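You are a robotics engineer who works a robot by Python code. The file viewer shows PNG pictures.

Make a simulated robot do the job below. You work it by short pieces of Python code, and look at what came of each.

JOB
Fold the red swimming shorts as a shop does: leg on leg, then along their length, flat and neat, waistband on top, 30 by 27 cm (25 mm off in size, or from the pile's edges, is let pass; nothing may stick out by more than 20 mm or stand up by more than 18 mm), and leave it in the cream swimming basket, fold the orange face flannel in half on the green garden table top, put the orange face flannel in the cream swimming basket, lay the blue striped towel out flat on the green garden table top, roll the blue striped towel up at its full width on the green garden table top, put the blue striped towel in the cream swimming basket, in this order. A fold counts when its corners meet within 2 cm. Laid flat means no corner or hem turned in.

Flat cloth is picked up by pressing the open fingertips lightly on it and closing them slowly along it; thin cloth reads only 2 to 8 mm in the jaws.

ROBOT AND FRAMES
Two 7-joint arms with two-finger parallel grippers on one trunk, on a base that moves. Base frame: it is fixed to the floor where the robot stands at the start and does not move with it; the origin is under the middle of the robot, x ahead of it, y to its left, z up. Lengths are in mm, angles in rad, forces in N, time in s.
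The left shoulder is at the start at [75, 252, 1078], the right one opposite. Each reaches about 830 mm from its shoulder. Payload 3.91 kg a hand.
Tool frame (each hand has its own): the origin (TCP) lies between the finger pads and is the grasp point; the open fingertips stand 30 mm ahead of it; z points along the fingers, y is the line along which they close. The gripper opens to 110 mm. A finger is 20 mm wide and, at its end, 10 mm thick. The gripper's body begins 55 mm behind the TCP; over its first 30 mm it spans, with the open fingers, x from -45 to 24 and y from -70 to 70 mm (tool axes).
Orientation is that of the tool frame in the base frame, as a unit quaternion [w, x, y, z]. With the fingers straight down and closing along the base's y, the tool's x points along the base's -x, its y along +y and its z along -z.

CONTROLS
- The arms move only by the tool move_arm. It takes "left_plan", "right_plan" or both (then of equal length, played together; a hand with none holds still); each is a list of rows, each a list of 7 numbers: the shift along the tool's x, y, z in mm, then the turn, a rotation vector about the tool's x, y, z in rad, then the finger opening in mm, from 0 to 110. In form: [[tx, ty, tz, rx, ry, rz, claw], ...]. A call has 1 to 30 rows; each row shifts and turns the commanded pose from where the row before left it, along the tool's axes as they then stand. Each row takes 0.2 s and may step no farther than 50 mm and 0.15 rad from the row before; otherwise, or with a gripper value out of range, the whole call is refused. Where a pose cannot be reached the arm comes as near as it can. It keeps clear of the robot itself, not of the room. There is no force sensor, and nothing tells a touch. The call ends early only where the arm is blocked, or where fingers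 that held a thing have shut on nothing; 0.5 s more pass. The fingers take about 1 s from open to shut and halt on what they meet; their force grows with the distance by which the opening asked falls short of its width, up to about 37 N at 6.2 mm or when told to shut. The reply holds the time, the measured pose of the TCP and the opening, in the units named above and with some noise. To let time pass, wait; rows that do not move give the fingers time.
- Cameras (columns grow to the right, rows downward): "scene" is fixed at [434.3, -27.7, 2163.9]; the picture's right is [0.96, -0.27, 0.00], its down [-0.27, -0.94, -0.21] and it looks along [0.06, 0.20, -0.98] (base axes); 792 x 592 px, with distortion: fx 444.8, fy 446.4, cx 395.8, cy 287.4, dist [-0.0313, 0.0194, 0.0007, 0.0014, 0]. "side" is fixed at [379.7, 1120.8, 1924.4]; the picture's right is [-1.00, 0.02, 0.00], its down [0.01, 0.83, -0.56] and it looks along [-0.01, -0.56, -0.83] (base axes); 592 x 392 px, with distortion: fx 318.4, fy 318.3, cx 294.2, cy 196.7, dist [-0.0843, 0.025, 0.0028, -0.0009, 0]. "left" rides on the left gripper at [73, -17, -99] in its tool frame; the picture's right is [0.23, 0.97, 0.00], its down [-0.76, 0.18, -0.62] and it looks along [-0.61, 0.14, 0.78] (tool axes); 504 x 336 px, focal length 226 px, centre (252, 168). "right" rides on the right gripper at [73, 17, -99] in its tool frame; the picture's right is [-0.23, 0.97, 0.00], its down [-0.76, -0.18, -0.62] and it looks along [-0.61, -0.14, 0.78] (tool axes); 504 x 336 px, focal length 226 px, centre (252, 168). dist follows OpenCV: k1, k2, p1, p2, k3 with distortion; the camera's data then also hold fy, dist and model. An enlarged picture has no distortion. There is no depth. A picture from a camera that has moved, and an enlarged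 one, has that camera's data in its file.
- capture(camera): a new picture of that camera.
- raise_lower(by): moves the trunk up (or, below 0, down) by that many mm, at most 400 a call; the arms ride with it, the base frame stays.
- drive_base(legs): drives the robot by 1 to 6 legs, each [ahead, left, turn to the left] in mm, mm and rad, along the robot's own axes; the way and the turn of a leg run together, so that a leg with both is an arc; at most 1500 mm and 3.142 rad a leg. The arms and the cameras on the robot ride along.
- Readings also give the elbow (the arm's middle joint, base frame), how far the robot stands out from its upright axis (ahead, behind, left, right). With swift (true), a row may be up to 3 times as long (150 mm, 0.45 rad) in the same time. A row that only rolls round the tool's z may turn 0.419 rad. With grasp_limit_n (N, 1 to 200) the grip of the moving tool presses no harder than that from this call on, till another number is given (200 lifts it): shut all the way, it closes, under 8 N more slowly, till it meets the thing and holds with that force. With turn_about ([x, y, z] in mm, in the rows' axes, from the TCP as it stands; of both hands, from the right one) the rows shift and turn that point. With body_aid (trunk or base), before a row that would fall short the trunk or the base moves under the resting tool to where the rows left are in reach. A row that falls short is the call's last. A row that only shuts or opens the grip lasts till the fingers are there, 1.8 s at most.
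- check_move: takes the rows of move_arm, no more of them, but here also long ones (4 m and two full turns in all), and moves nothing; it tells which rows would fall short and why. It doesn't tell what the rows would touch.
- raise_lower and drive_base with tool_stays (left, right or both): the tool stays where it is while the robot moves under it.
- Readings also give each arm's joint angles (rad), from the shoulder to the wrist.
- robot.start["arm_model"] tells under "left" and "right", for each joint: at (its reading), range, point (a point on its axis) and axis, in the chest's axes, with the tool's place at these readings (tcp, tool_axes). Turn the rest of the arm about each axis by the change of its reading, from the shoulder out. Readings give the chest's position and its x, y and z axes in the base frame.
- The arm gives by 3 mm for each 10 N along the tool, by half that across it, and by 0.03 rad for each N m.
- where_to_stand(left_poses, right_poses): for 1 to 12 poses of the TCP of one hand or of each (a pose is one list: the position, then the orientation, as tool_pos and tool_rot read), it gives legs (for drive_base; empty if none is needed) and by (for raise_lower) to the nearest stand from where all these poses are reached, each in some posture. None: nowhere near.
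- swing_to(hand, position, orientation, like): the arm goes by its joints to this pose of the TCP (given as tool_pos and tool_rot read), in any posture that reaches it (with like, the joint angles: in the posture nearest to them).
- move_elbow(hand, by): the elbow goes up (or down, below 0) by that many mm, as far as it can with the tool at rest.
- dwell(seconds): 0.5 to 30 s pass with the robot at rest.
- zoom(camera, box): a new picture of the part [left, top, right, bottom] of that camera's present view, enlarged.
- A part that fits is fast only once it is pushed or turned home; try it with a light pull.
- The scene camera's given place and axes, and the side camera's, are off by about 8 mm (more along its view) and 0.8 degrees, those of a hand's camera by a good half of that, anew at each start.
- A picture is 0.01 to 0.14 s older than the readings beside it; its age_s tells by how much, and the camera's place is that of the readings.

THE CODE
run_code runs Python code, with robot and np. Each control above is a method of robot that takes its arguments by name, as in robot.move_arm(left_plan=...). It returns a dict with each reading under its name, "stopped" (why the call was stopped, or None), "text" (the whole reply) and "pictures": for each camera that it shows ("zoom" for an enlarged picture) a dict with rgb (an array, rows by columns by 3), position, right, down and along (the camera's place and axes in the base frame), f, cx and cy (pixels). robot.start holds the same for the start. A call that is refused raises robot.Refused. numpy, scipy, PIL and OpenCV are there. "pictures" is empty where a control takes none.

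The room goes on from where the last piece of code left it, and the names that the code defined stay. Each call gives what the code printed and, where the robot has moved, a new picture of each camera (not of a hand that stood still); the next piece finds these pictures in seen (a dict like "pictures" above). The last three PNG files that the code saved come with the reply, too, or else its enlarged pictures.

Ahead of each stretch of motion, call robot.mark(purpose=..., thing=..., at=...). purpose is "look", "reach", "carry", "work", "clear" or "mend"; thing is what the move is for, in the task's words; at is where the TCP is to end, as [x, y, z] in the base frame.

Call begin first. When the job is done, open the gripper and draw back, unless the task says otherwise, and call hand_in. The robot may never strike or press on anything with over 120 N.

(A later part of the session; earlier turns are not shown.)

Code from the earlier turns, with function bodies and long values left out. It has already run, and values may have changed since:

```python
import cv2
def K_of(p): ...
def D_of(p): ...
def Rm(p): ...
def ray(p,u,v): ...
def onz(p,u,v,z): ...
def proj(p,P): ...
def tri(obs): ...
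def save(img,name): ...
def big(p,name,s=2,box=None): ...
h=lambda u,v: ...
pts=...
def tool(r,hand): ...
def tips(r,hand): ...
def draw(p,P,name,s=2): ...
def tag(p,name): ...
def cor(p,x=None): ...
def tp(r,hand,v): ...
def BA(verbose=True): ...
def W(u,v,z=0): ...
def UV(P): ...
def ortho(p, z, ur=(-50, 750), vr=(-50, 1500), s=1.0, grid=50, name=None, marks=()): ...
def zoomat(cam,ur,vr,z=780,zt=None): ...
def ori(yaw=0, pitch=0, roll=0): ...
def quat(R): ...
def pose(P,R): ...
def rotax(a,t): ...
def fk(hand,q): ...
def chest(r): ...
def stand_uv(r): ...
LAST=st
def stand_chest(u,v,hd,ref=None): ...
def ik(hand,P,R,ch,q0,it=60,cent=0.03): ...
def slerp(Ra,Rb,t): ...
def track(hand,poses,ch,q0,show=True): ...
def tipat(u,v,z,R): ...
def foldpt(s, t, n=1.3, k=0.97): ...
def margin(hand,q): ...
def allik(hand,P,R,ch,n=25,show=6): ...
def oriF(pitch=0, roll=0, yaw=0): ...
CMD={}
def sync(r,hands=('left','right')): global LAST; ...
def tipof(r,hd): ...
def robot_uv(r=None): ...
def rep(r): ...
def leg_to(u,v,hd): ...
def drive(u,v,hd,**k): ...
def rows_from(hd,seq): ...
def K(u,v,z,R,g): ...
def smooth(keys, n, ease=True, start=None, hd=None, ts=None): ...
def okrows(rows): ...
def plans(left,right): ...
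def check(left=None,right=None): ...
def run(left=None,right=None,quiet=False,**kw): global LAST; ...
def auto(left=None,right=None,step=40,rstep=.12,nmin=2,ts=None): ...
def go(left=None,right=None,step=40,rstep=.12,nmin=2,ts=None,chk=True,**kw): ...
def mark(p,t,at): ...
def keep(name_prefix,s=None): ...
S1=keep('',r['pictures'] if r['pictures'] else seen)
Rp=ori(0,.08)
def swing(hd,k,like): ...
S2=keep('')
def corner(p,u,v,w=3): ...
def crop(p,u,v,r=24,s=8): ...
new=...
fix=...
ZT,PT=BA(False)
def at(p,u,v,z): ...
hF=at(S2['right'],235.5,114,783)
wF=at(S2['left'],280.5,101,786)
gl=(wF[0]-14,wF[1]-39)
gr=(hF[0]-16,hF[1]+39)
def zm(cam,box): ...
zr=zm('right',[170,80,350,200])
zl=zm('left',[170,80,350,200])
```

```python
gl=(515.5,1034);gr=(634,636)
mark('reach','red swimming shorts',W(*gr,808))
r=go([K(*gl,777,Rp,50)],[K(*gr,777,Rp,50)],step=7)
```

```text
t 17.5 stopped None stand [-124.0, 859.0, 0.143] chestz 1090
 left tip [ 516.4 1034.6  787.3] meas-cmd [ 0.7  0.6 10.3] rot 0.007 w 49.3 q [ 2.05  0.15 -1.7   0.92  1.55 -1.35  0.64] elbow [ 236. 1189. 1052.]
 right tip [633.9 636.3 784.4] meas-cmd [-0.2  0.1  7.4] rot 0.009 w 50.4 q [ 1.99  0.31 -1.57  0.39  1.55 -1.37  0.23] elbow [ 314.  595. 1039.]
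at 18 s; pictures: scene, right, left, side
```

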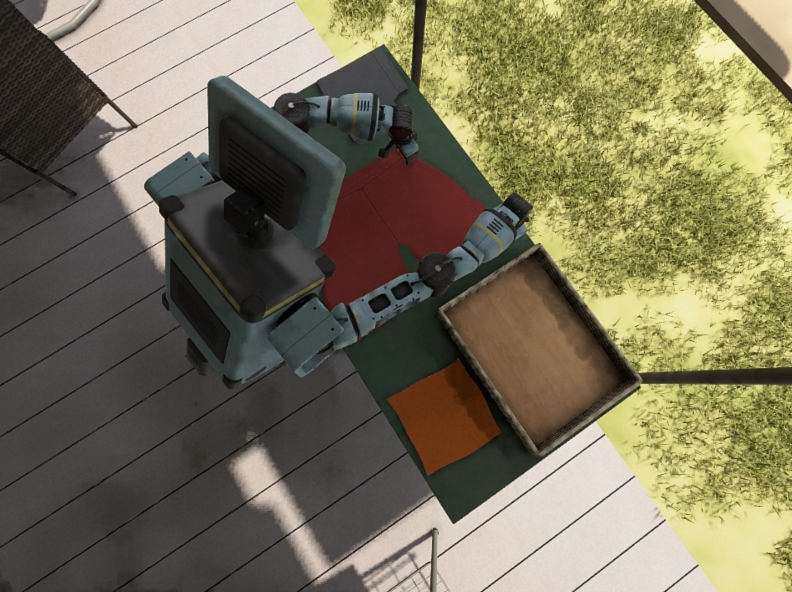

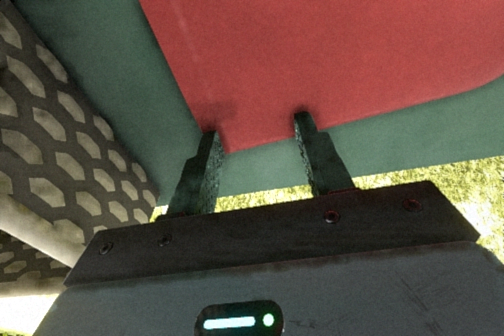

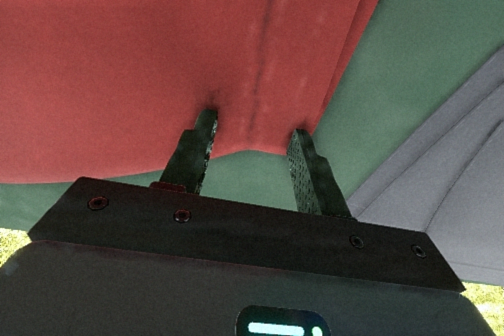

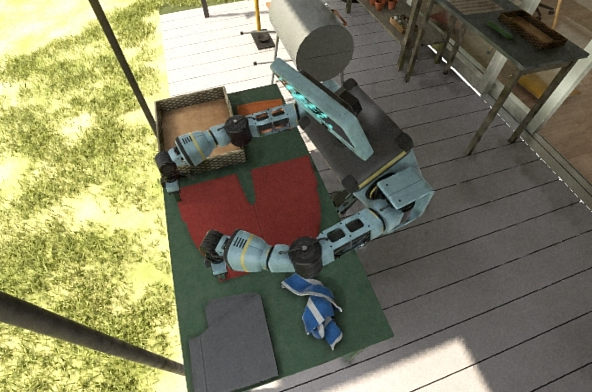

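```python
r=run([K(*gl,785,Rp,50)],[K(*gr,782.3,Rp,50)])
```

```text
t 18.0 stopped None stand [-124.0, 859.0, 0.143] chestz 1089
 left tip [ 516.  1034.4  787.5] meas-cmd [0.5 0.5 2.5] rot 0.002 w 49.3 q [ 2.05  0.16 -1.7   0.93  1.55 -1.35  0.64] elbow [ 235. 1190. 1052.]
 right tip [633.8 636.1 784.7] meas-cmd [-0.1 -0.1  2.4] rot 0.007 w 50.4 q [ 2.    0.33 -1.57  0.43  1.54 -1.38  0.25] elbow [ 313.  590. 1040.]
at 18 s; pictures: scene, side
```

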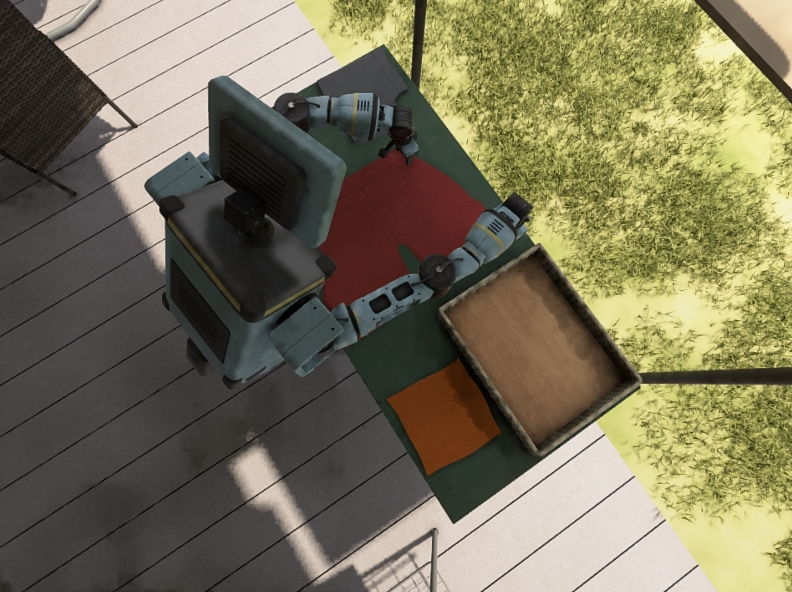

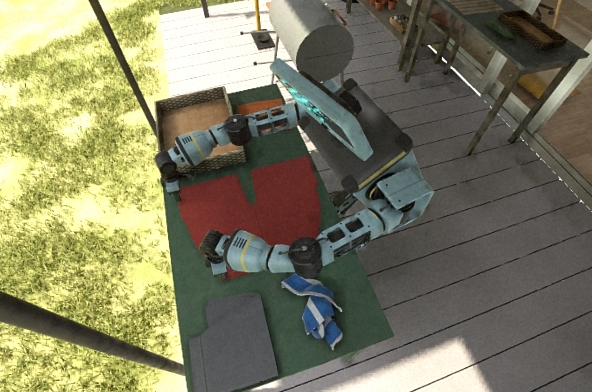

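```python
mark('work','red swimming shorts',W(gr[0],gr[1]+21,812))
ws=[44,38,32,26,20,14,8,0,0,0]
Ls=[K(gl[0],gl[1]-(50-max(w,8))/2,785,Rp,w) for w in ws];Rs=[K(gr[0],gr[1]+(50-max(w,8))/2,782.3,Rp,w) for w in ws]
r=run(Ls,Rs)
zr=zm('right',[170,70,350,190]);zl=zm('left',[170,70,350,190])
```

```text
t 20.6 stopped None stand [-124.0, 859.0, 0.143] chestz 1089
 left tip [ 514.6 1013.3  788.6] meas-cmd [-1.   0.3  3.6] rot 0.003 w 7.7 q [ 2.05  0.12 -1.69  0.92  1.54 -1.36  0.67] elbow [ 238. 1175. 1051.]
 right tip [633.3 656.9 784.6] meas-cmd [-0.7 -0.2  2.3] rot 0.004 w 3.1 q [ 2.    0.29 -1.56  0.42  1.53 -1.38  0.28] elbow [ 314.  601. 1040.]
at 21 s; pictures: scene, right, left, side, 043_zoom.png, 044_zoom.png
```

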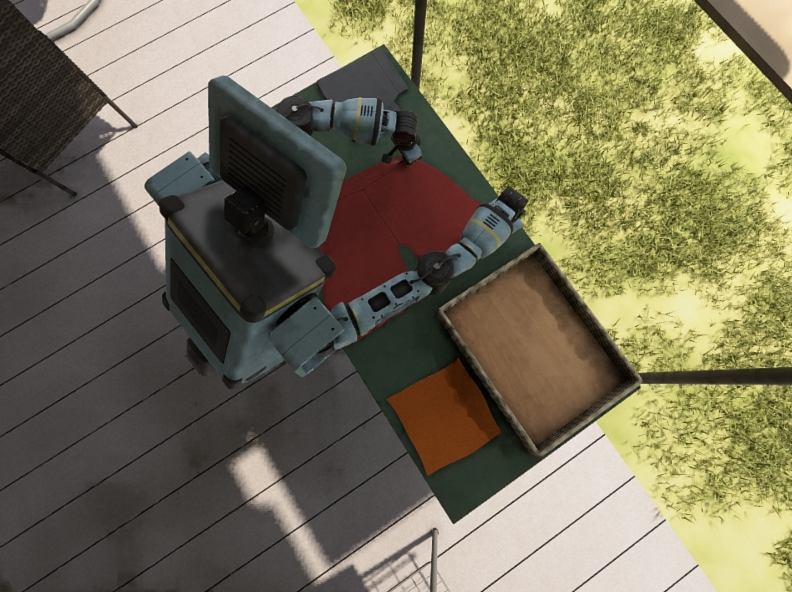

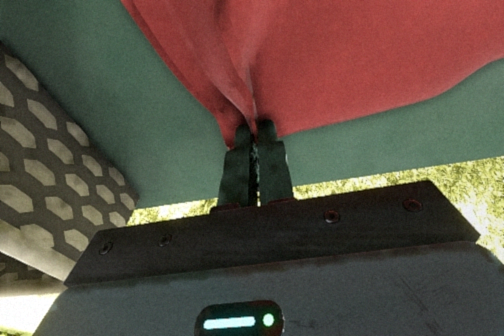

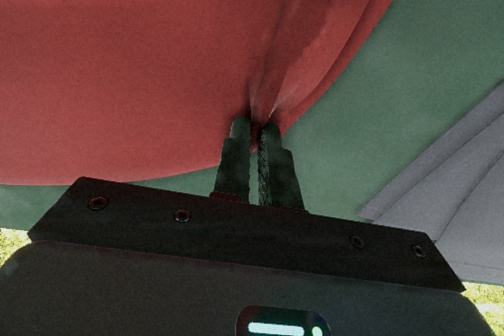

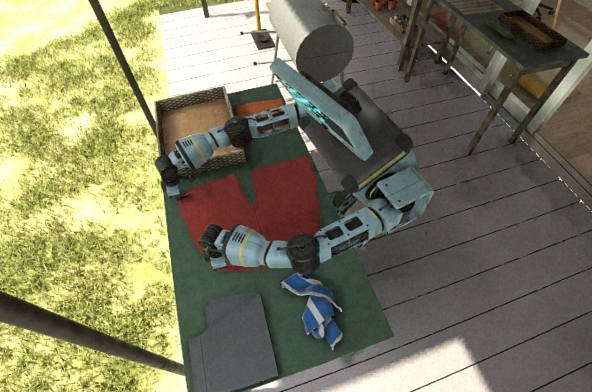

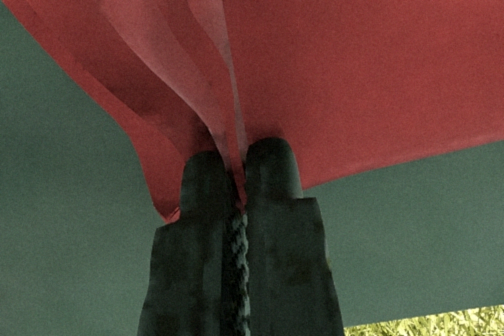

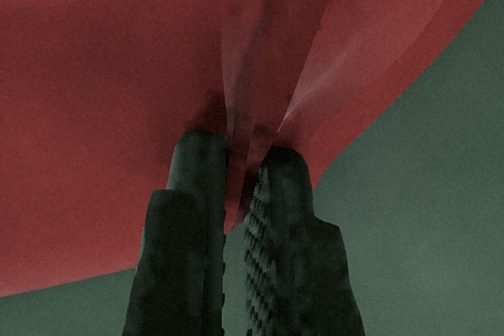

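```python
UC=331;vl=1013;vr=657;sl=184.5;sr=303
def fk1(t,pl=None):
    out=[]
    for s,v in((sl,vl),(sr,vr)):
        a_,h_=foldpt(s,t);p_=.08+(.78-.08)*t if pl is None else pl
        out.append(K(UC+a_,v,786+h_*.98,ori(0,p_),0))
    return out
tt=[.05,.12,.2,.28,.36,.43,.48]
Lk=[fk1(t)[0] for t in tt];Rk=[fk1(t)[1] for t in tt]
o=auto(Lk,Rk,step=28,ts=[t/tt[-1] for t in tt]);print(len(o['left']));check(**o)
B=stand_chest(-410,850,.1)
for hd,i in(('left',0),('right',1)):
    track(hd,[fk1(t)[i] for t in(.48,.6,.75,.9,1)],B,LAST[hd+'_joint angles'])
```

```text
18
every row is in reach
left [ 330. 1013.  985.] [ 2.25  0.02 -1.6   0.56  1.48 -1.3   0.46] err 0 0.00 elbow [ -35. 1118. 1124.] wrist(chest) [497.  94. 382.]
left [ 266. 1013.  962.] [ 2.26  0.33 -1.66  1.27  1.33 -1.24  0.9 ] err 0 0.00 elbow [ -54. 1220. 1124.] wrist(chest) [446. 102. 316.]
left [ 206. 1013.  914.] [ 2.22  0.48 -1.74  1.68  1.09 -1.19  1.23] err 0 0.00 elbow [ -73. 1267. 1107.] wrist(chest) [411. 110. 226.]
left [ 154. 1013.  857.] [ 2.14  0.56 -1.83  1.93  0.76 -1.2   1.51] err 0 0.00 elbow [ -85. 1289. 1077.] wrist(chest) [389. 116. 133.]
left [ 125. 1013.  807.] [ 2.02  0.57 -1.9   2.01  0.51 -1.23  1.66] err 0 0.00 elbow [ -90. 1294. 1041.] wrist(chest) [386. 120.  62.]
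right [ 338.  657. 1096.] [ 2.41  0.42 -1.51  0.85  1.44 -1.53  0.52] err 0 0.00 elbow [  -3.  530. 1172.] wrist(chest) [ 415. -261.  462.]
right [ 233.  657. 1058.] [ 2.38  0.77 -1.51  1.64  1.37 -1.52  0.96] err 0 0.00 elbow [ -44.  423. 1149.] wrist(chest) [ 337. -249.  362.]
right [136. 657. 980.] [ 2.28  0.98 -1.57  2.18  1.14 -1.47  1.32] err 0 0.00 elbow [ -82.  370. 1113.] wrist(chest) [ 286. -237.  228.]
right [ 53. 657. 888.] [ 1.94  1.06 -1.58  2.49  0.69 -1.54  1.57] err 9 0.02 elbow [-101.  352. 1045.] wrist(chest) [ 264. -228.   92.]
right [  7. 657. 807.] [ 1.57  1.04 -1.64  2.49  0.19 -1.57  1.67] err 26 0.05 elbow [-122.  354.  975.] wrist(chest) [ 279. -222.  -18.]
at 21 s; pictures: scene, side
```

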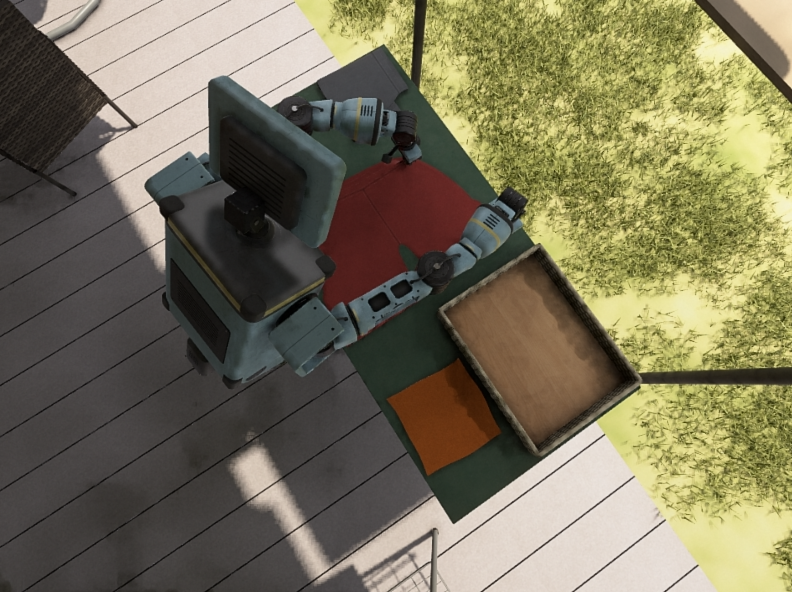

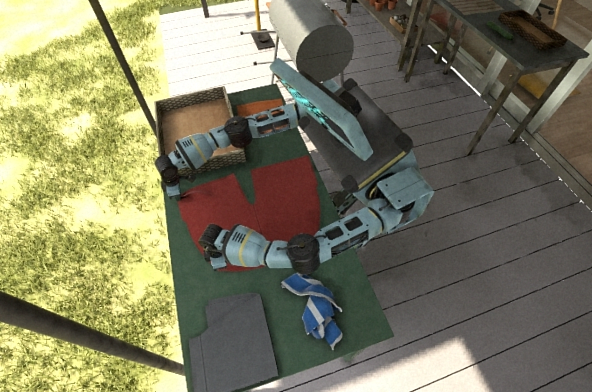

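```python
pf=lambda t: np.interp(t,[0,.5,1],[.08,.6,.78])
tt=[.05,.12,.2,.28,.36,.43,.5]
Lk=[fk1(t,pf(t))[0] for t in tt];Rk=[fk1(t,pf(t))[1] for t in tt]
B=stand_chest(-420,870,-.06)
for hd,i in(('left',0),('right',1)):
    track(hd,[fk1(t,pf(t))[i] for t in(.5,.75,1)],B,LAST[hd+'_joint angles'])
mark('work','red swimming shorts',Rk[-1][0])
r=go(Lk,Rk,step=28,ts=[t/tt[-1] for t in tt])
```

```text
left [ 314. 1013.  986.] [ 2.29  0.46 -1.68  1.24  1.26 -1.21  0.92] err 0 0.00 elbow [ -21. 1221. 1130.] wrist(chest) [455. 178. 338.]
left [ 204. 1013.  912.] [ 2.22  0.68 -1.77  1.86  0.93 -1.24  1.39] err 0 0.00 elbow [ -49. 1289. 1103.] wrist(chest) [392. 171. 202.]
left [ 125. 1013.  807.] [ 2.    0.72 -1.89  2.11  0.47 -1.31  1.73] err 0 0.00 elbow [ -59. 1302. 1039.] wrist(chest) [375. 166.  55.]
right [ 314.  657. 1099.] [ 2.38  0.32 -1.49  0.93  1.36 -1.34  0.57] err 0 0.00 elbow [ -56.  521. 1167.] wrist(chest) [ 414. -177.  445.]
right [134. 657. 978.] [ 2.25  0.8  -1.58  2.06  1.04 -1.36  1.26] err 0 0.00 elbow [-126.  382. 1112.] wrist(chest) [ 316. -188.  233.]
right [  7. 657. 807.] [ 1.7   0.93 -1.69  2.44  0.28 -1.45  1.58] err 0 0.00 elbow [-176.  356.  985.] wrist(chest) [ 292. -196.    5.]
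t 24.9 stopped None stand [-124.0, 859.0, 0.143] chestz 1088
 left tip [ 330.6 1014.   962.1] meas-cmd [-0.2  1.1  0.9] rot 0.010 w 5.2 q [ 2.43  0.6  -1.66  2.28  1.24 -1.46  1.58] elbow [ 162. 1319. 1167.]
 right tip [ 330.3  657.4 1073.7] meas-cmd [-0.7  0.4 -0.3] rot 0.001 w 3.1 q [ 2.58  1.09 -1.34  2.41  1.59 -1.77  1.42] elbow [ 180.  363. 1163.]
at 25 s; pictures: scene, right, left, side
```

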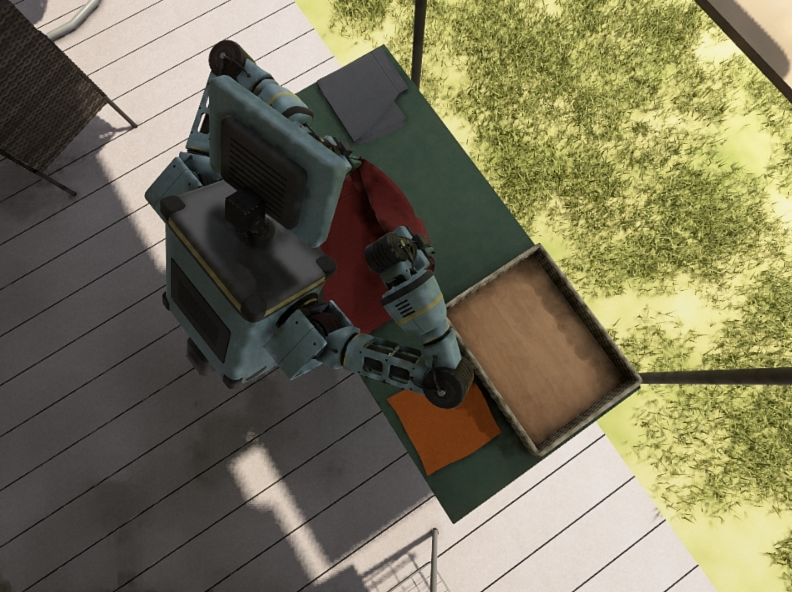

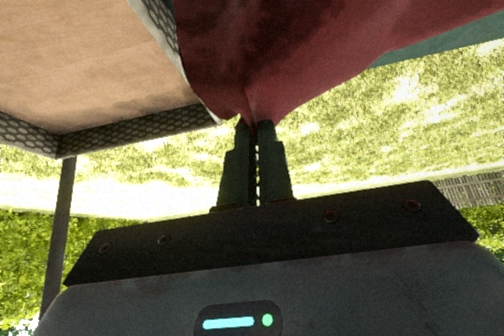

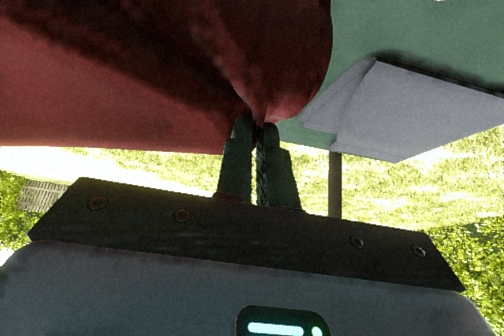

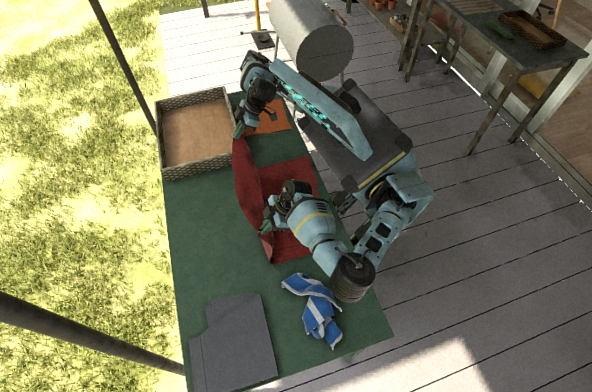

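```python
mark('work','red swimming shorts',CMD['right'][0])
old={k:CMD[k] for k in CMD}
r=drive(-425,865,-.06,tool_stays='both')
for hd in old: print(hd,(UV(CMD[hd][0])-UV(old[hd][0])).round(1))
zs=zoomat('scene',(0,520),(560,1120),780,1050);zd=zoomat('side',(0,520),(560,1120),780,1050)
```

```text
t 32.9 stopped None stand [-432.0, 863.0, -0.058] chestz 1088
 left tip [ 329.5 1011.6  961.7] meas-cmd [0. 0. 0.] rot 0.000 w 5.2 q [ 2.3   0.46 -1.68  1.22  1.28 -1.19  0.88] elbow [ -27. 1215. 1131.]
 right tip [ 328.1  655.6 1073.8] meas-cmd [0. 0. 0.] rot 0.000 w 3.1 q [ 2.38  0.29 -1.47  0.9   1.34 -1.35  0.56] elbow [ -60.  522. 1165.]
left [-1.5 -1.2  0.4]
right [-2.9 -1.3 -0.2]
at 34 s; pictures: scene, left, side, 052_zoom.png, 053_zoom.png
```

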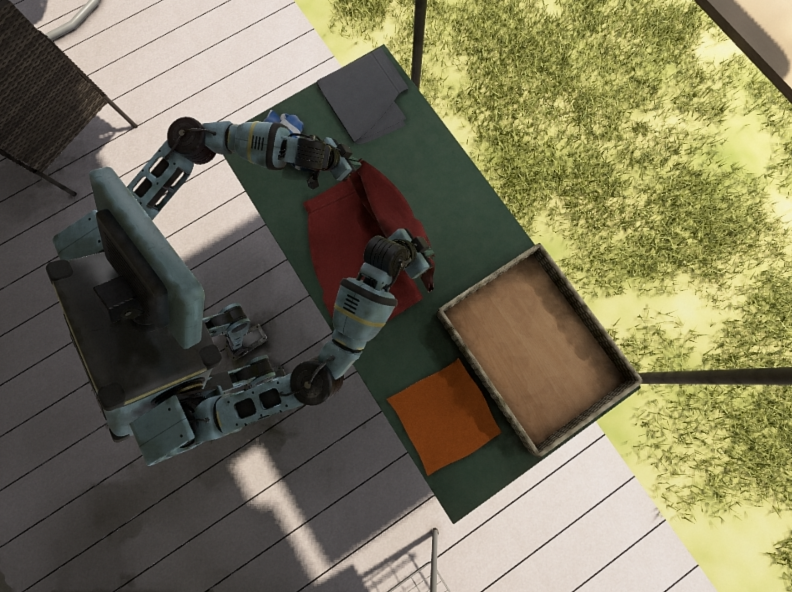

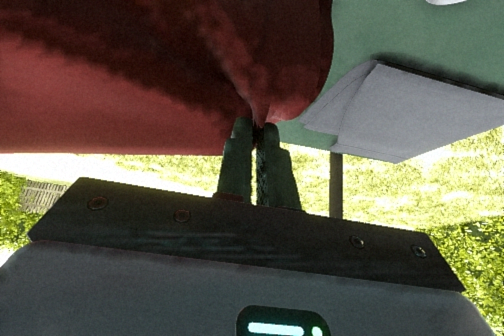

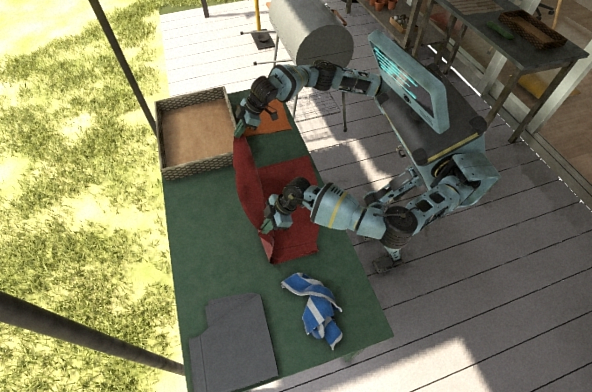

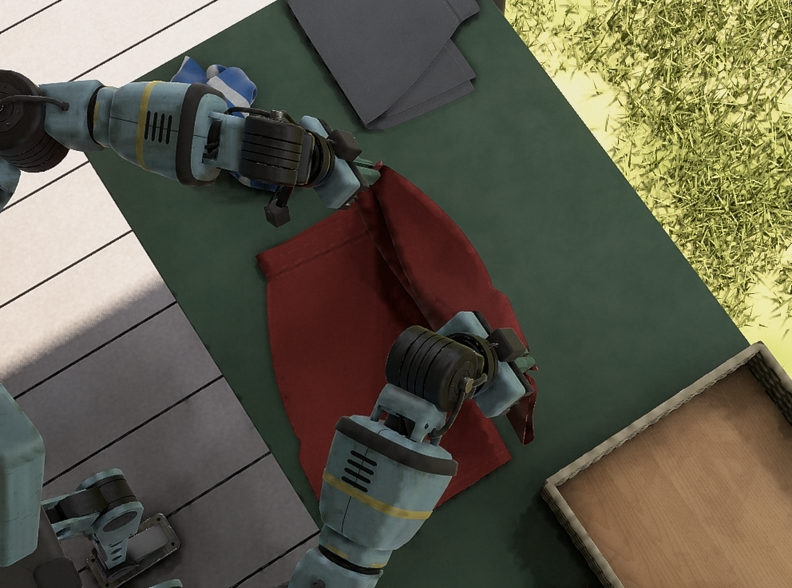

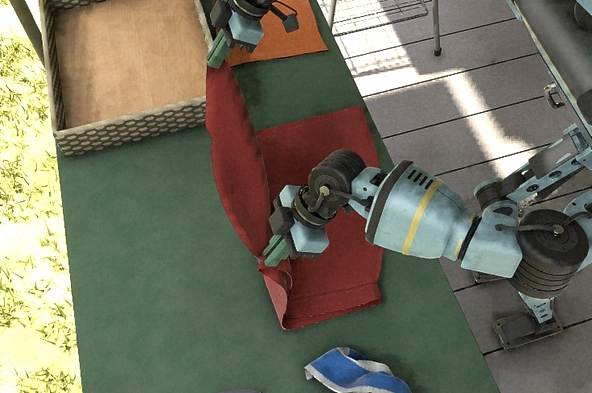

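```python
def fk1b(t):
    out=[]
    for s,v in((177,vl),(294,vr)):
        a_,h_=foldpt(s,t,n=1.3);out.append(K(UC+a_,v,792+h_*.98,ori(0,pf(t)),0))
    return out
tt=[.57,.65,.73,.81,.89,.965]
Lk=[fk1b(t)[0] for t in tt];Rk=[fk1b(t)[1] for t in tt]
mark('work','red swimming shorts',Rk[-1][0])
r=go(Lk,Rk,step=28,ts=[(t-.5)/(tt[-1]-.5) for t in tt])
zs=zoomat('scene',(-20,400),(560,1120),780,850);zd=zoomat('side',(-20,400),(560,1120),780,850)
ortho(zs,788,(-40,420),(540,1140),1.6,name='o1.png');big(zd,'o2.png',2)
```

```text
t 37.6 stopped None stand [-432.0, 863.0, -0.058] chestz 1089
 left tip [ 161.  1013.1  810.9] meas-cmd [-0.4  0.1  1. ] rot 0.005 w 5.2 q [ 2.07  0.74 -1.88  2.07  0.57 -1.27  1.66] elbow [ -65. 1299. 1058.]
 right tip [ 48.9 656.3 821.1] meas-cmd [-0.3 -0.6 -0.5] rot 0.003 w 3.1 q [ 1.94  0.88 -1.77  2.4   0.47 -1.42  1.61] elbow [-155.  357. 1031.]
at 38 s; pictures: scene, right, left, side, o1.png, o2.png
```

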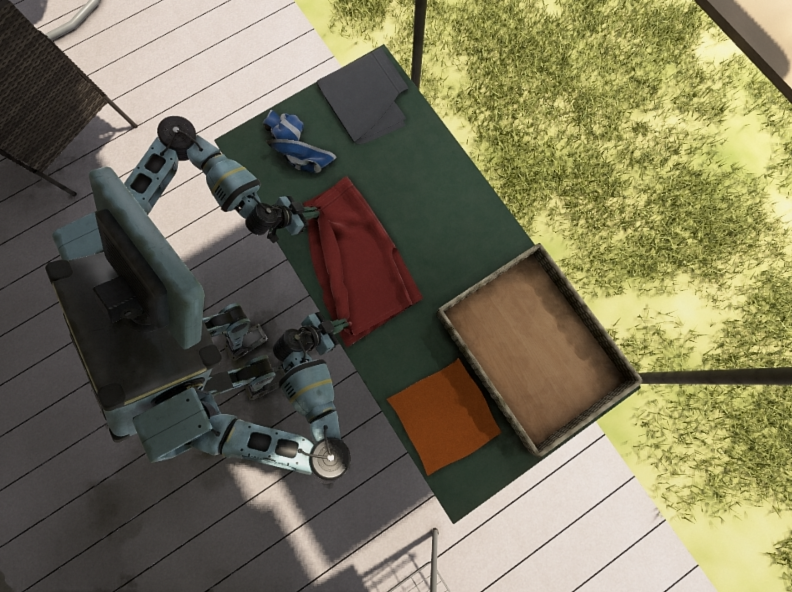

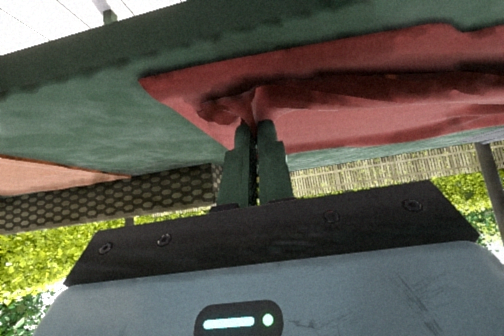

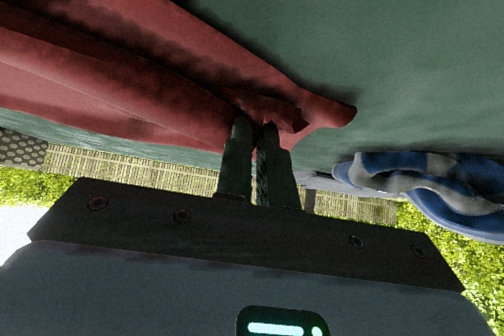

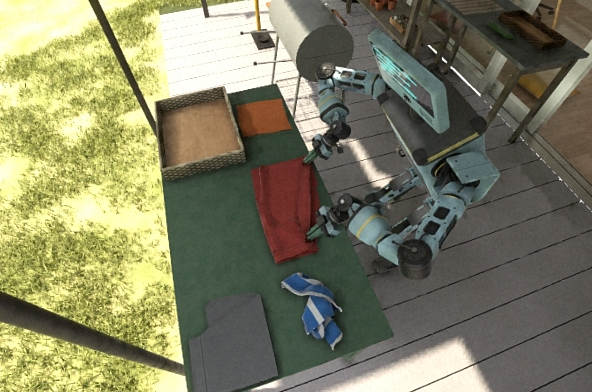

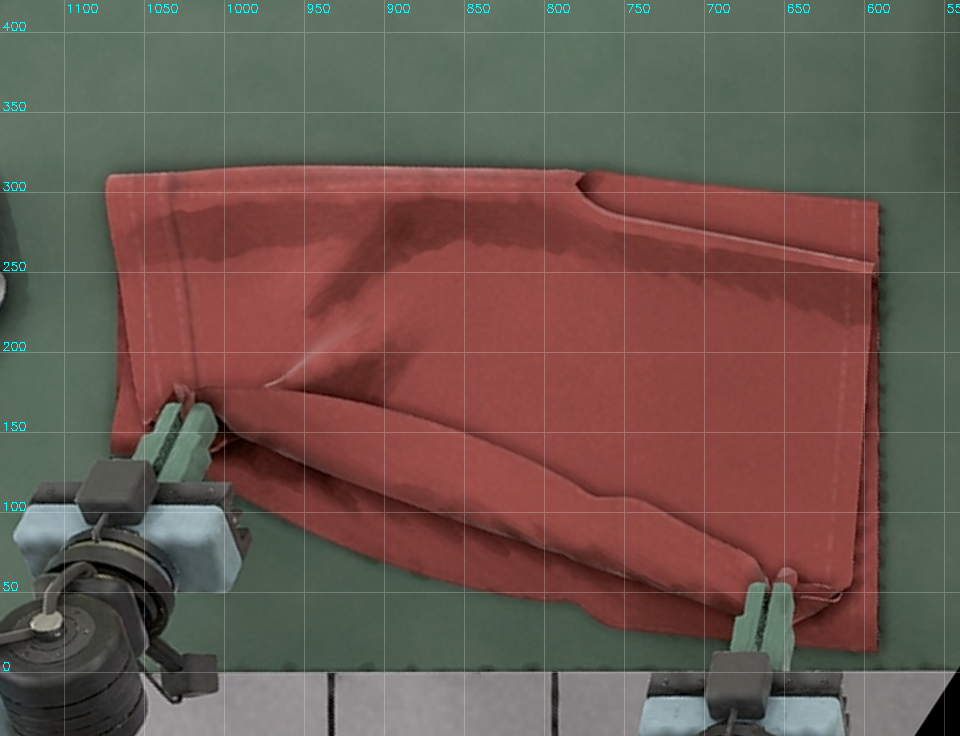

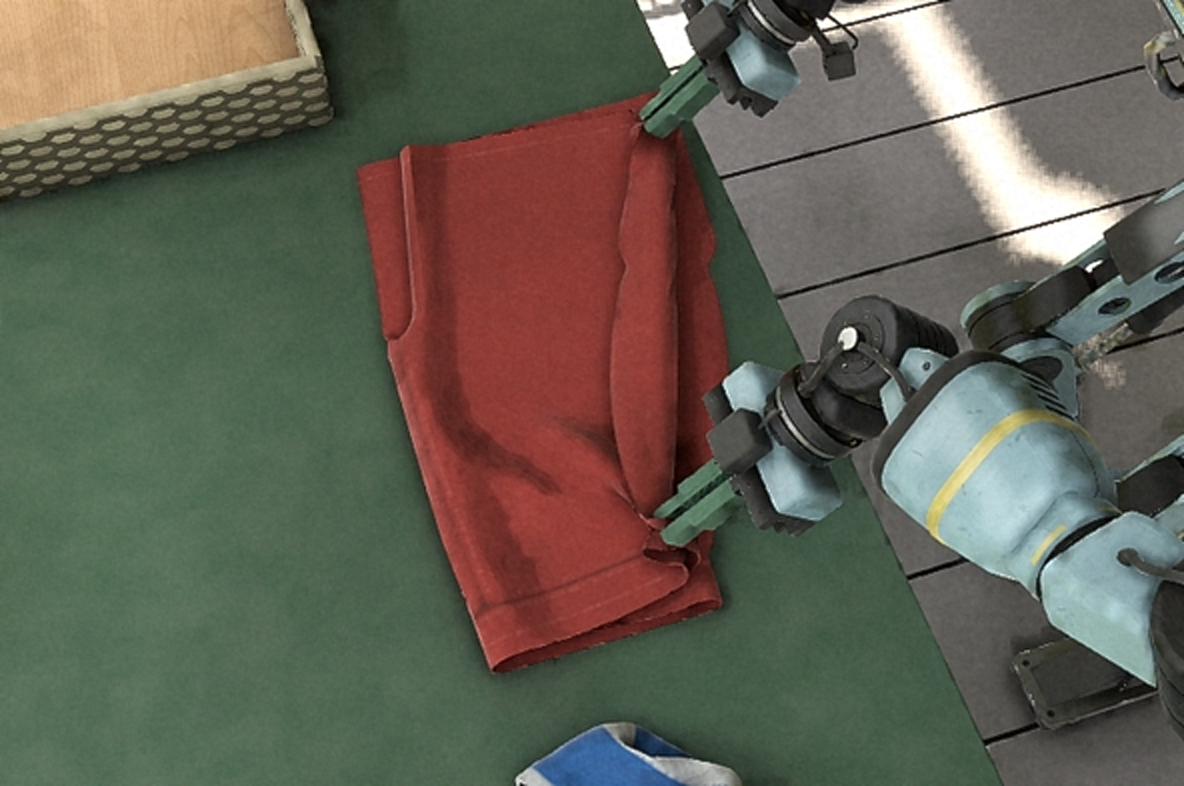

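```python
mark('mend','red swimming shorts',W(84,vr,840))
def pth(t,sl_,sr_,n):
    out=[]
    for s,v,H in((sl_,vl,170),(sr_,vr,282)):
        a_,h_=foldpt(1,t,n=n,k=1);out.append(K(UC+a_*s,v,792+h_*H,ori(0,pf(t)),0))
    return out
up=[.85,.72,.6,.49]
r=go([pth(t,170,285,1.15)[0] for t in up],[pth(t,170,285,1.15)[1] for t in up],step=38)
zs=zoomat('scene',(-20,400),(560,1120),780,950);zd=zoomat('side',(-20,400),(560,1120),780,950)
ortho(zs,783,(-40,420),(540,1140),1.6,name='o1.png');big(zd,'o2.png',2)
```

```text
t 40.9 stopped None stand [-432.0, 863.0, -0.058] chestz 1090
 left tip [ 335.9 1012.2  959. ] meas-cmd [-0.5 -1.  -0.3] rot 0.008 w 5.2 q [ 2.29  0.44 -1.69  1.18  1.29 -1.19  0.87] elbow [ -25. 1208. 1130.]
 right tip [ 339.7  657.3 1069.4] meas-cmd [-0.3  0.3 -0.2] rot 0.008 w 3.1 q [ 2.36  0.24 -1.45  0.79  1.33 -1.34  0.5 ] elbow [ -55.  540. 1162.]
at 42 s; pictures: scene, right, left, side, o1.png, o2.png
```

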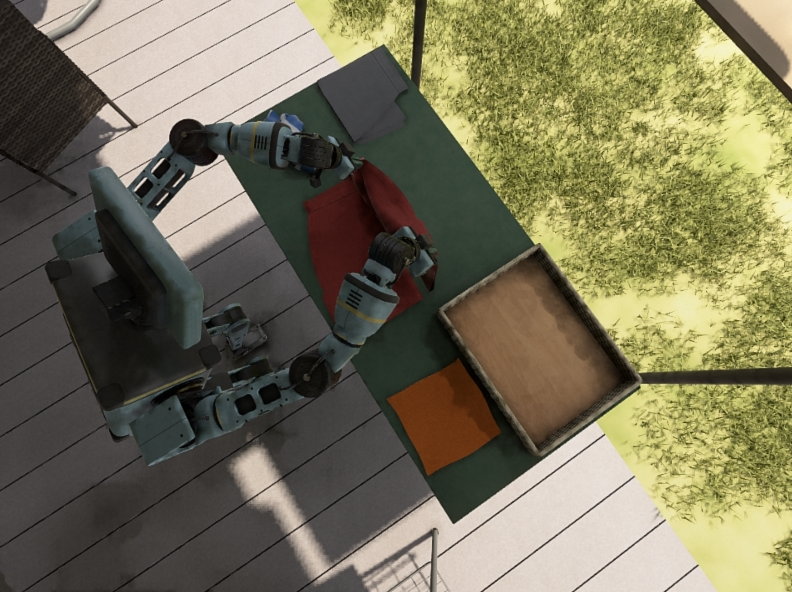

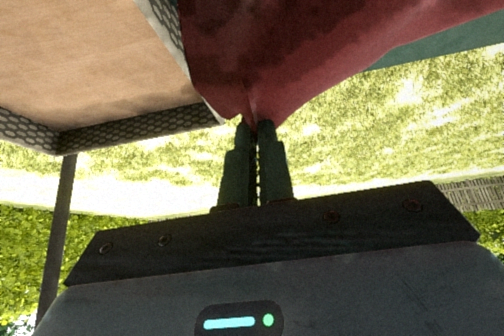

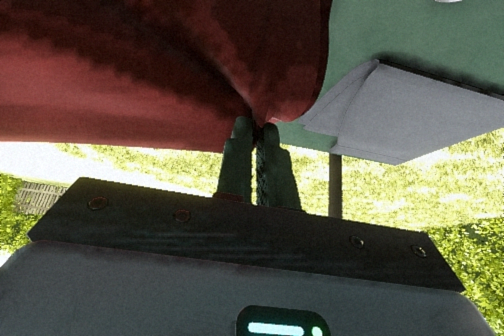

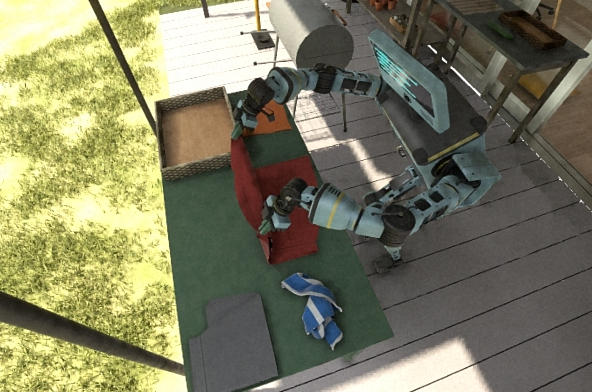

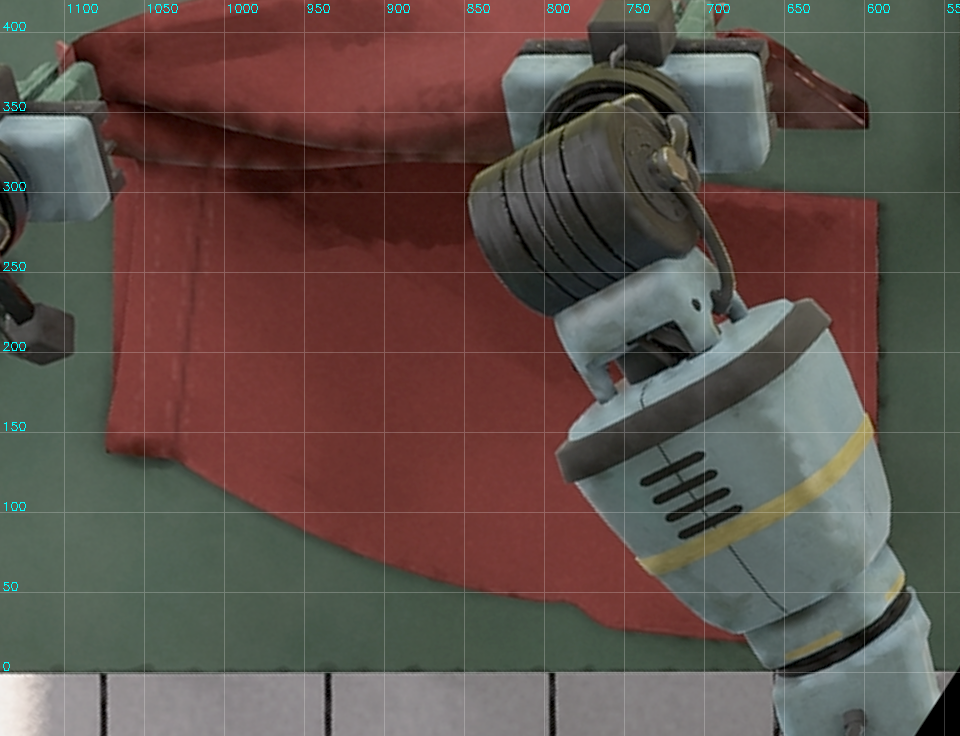

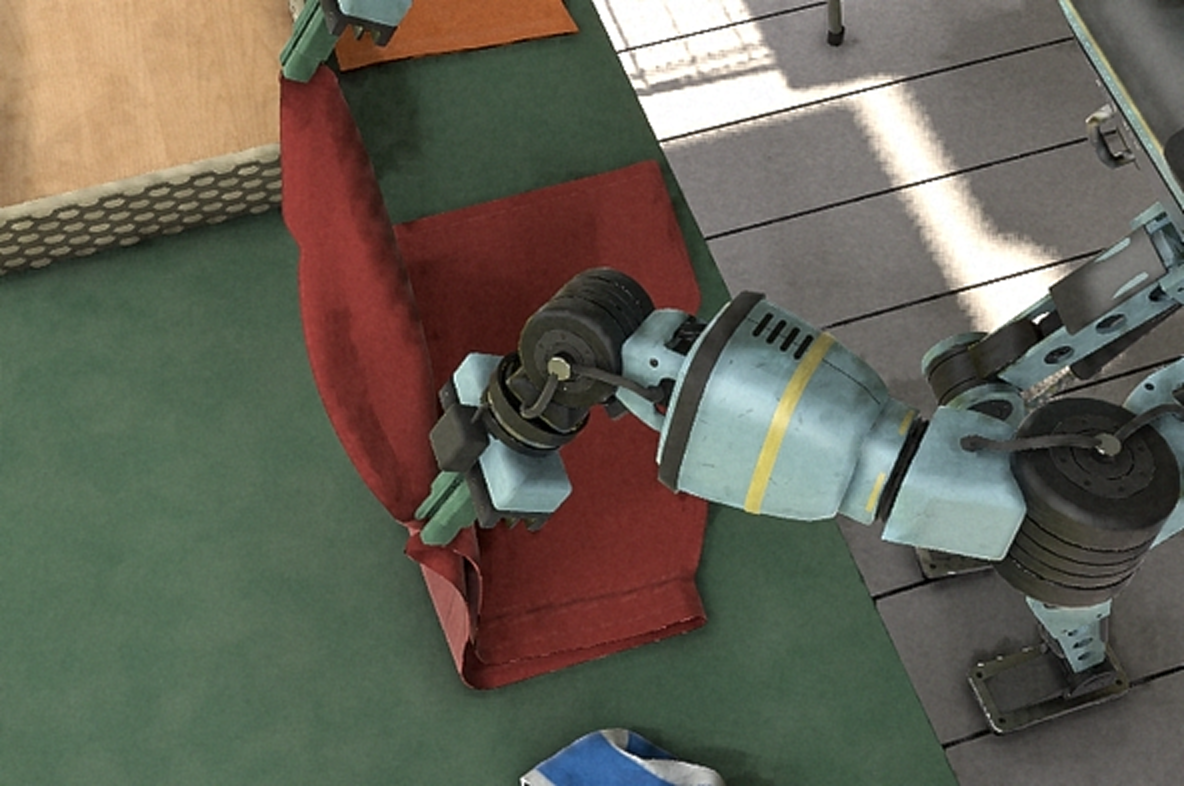

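```python
Lk=[K(305,vl,950,ori(0,1.0),0),K(270,vl,928,ori(0,1.35),0),K(240,vl,903,ori(0,1.5),0)]
Rk=[K(280,vr,1040,ori(0,1.0),0),K(215,vr,995,ori(0,1.35),0),K(160,vr,945,ori(0,1.55),0)]
mark('work','red swimming shorts',Rk[-1][0])
r=go(Lk,Rk,step=30,ts=[.36,.72,1])
zs=zoomat('scene',(-20,400),(560,1120),780,950);zd=zoomat('side',(-20,400),(560,1120),780,950)
ortho(zs,783,(-40,420),(540,1140),1.6,name='o1.png');big(zd,'o2.png',2)
```

```text
t 46.0 stopped None stand [-432.0, 863.0, -0.058] chestz 1088
 left tip [ 239.7 1012.9  902.8] meas-cmd [-0.3  0.  -0.2] rot 0.006 w 5.2 q [ 1.98  0.71 -1.91  1.96 -0.27 -1.36  1.91] elbow [ -61. 1290. 1031.]
 right tip [159.7 656.8 944.2] meas-cmd [-0.3 -0.1 -0.7] rot 0.002 w 3.1 q [ 1.9   0.83 -1.77  2.22 -0.36 -1.37  1.76] elbow [-146.  368. 1018.]
at 46 s; pictures: scene, right, left, side, o1.png, o2.png
```

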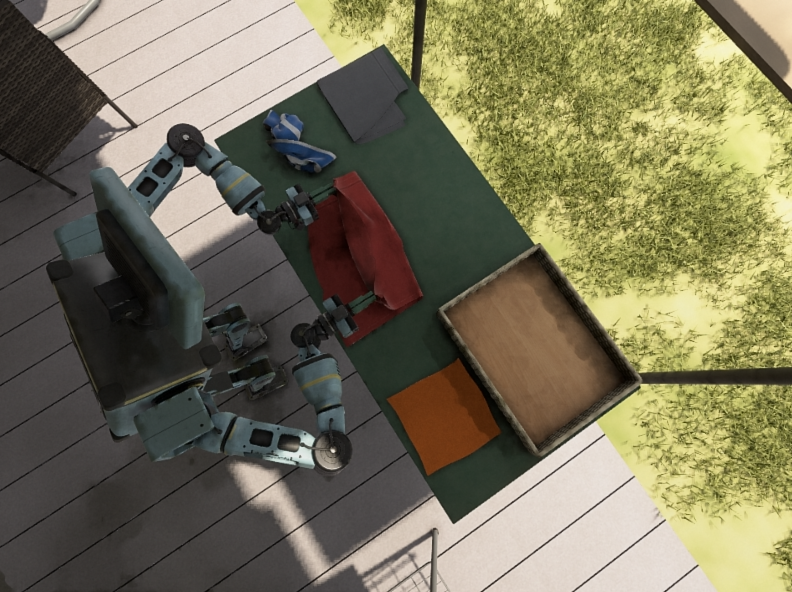

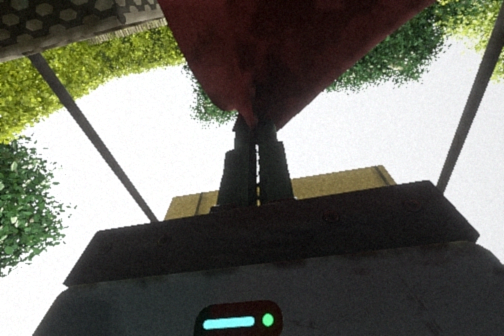

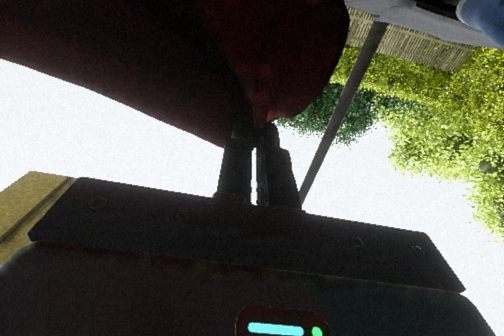

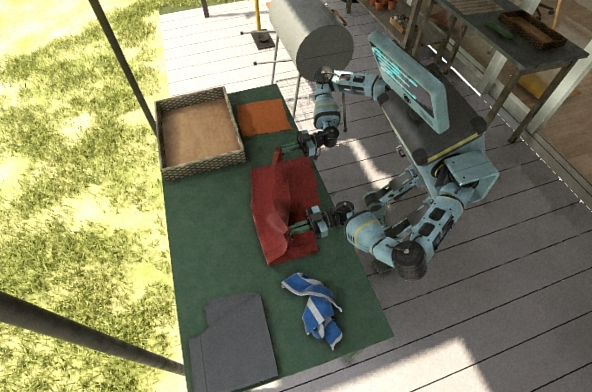

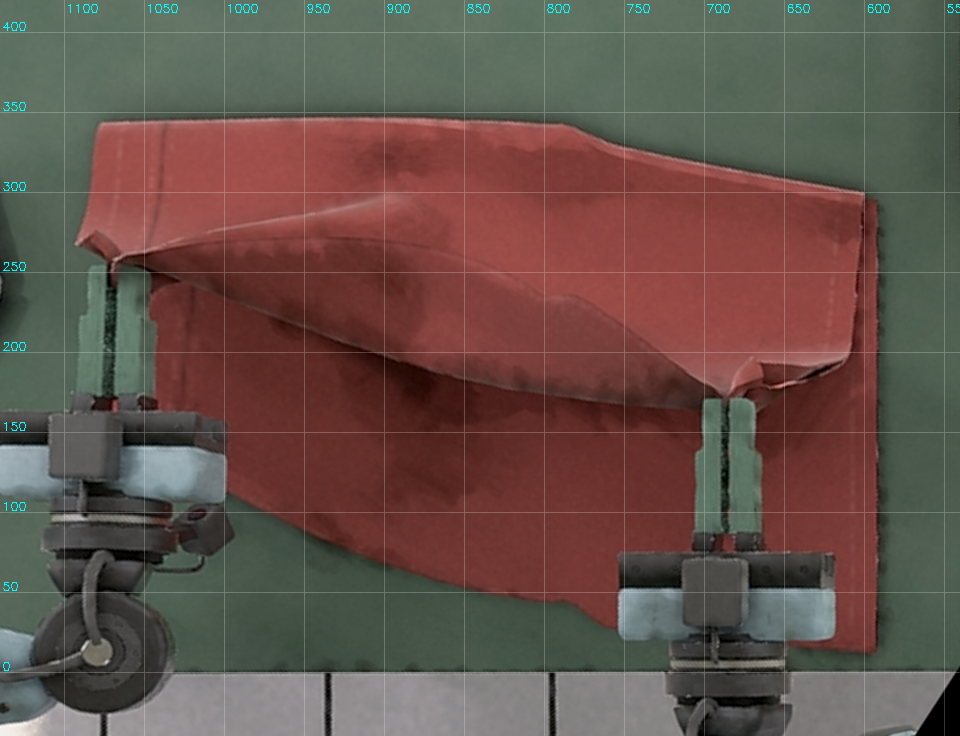

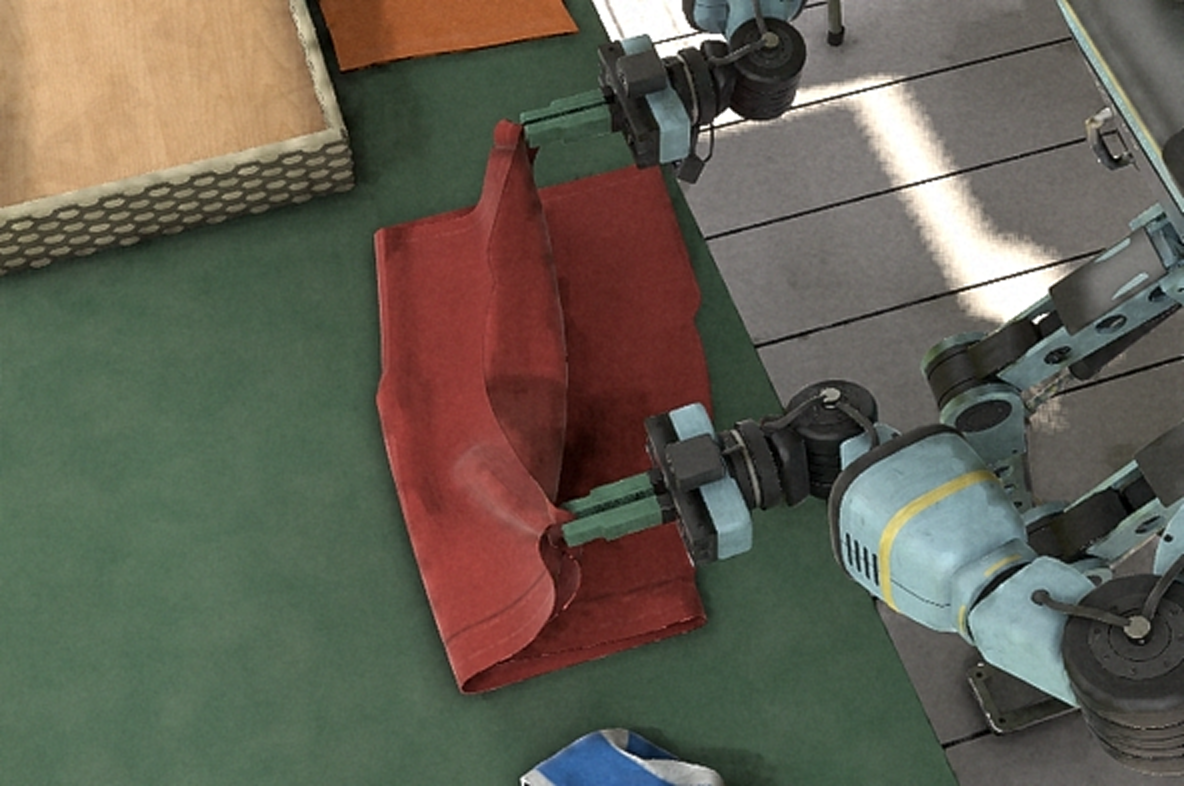

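```python
Lk=[K(212,vl,862,ori(0,1.2),0),K(182,vl,812,ori(0,.88),0)]
Rk=[K(112,vr,885,ori(0,1.45),0),K(62,vr,820,ori(0,1.3),0)]
mark('work','red swimming shorts',Rk[-1][0])
r=go(Lk,Rk,step=25,ts=[.5,1])
def look(ur,vr_,z=788,s=1.6,zt=None):
    zs=zoomat('scene',ur,vr_,780,zt or 830);zd=zoomat('side',ur,vr_,780,zt or 830)
    ortho(zs,z,ur,vr_,s,name='o1.png');big(zd,'o2.png',2);return zs,zd
zs,zd=look((-40,400),(540,1140))
```

```text
t 48.4 stopped None stand [-432.0, 863.0, -0.058] chestz 1088
 left tip [ 181.5 1012.7  812.5] meas-cmd [-0.5 -0.2  0.5] rot 0.004 w 5.2 q [ 2.04  0.74 -1.88  2.04  0.42 -1.26  1.7 ] elbow [ -64. 1297. 1048.]
 right tip [ 61.9 656.8 820.3] meas-cmd [-0.1 -0.2  0.3] rot 0.001 w 3.1 q [ 1.69  0.86 -1.91  2.36 -0.43 -1.51  1.8 ] elbow [-172.  362.  968.]
at 49 s; pictures: scene, right, left, side, o1.png, o2.png
```

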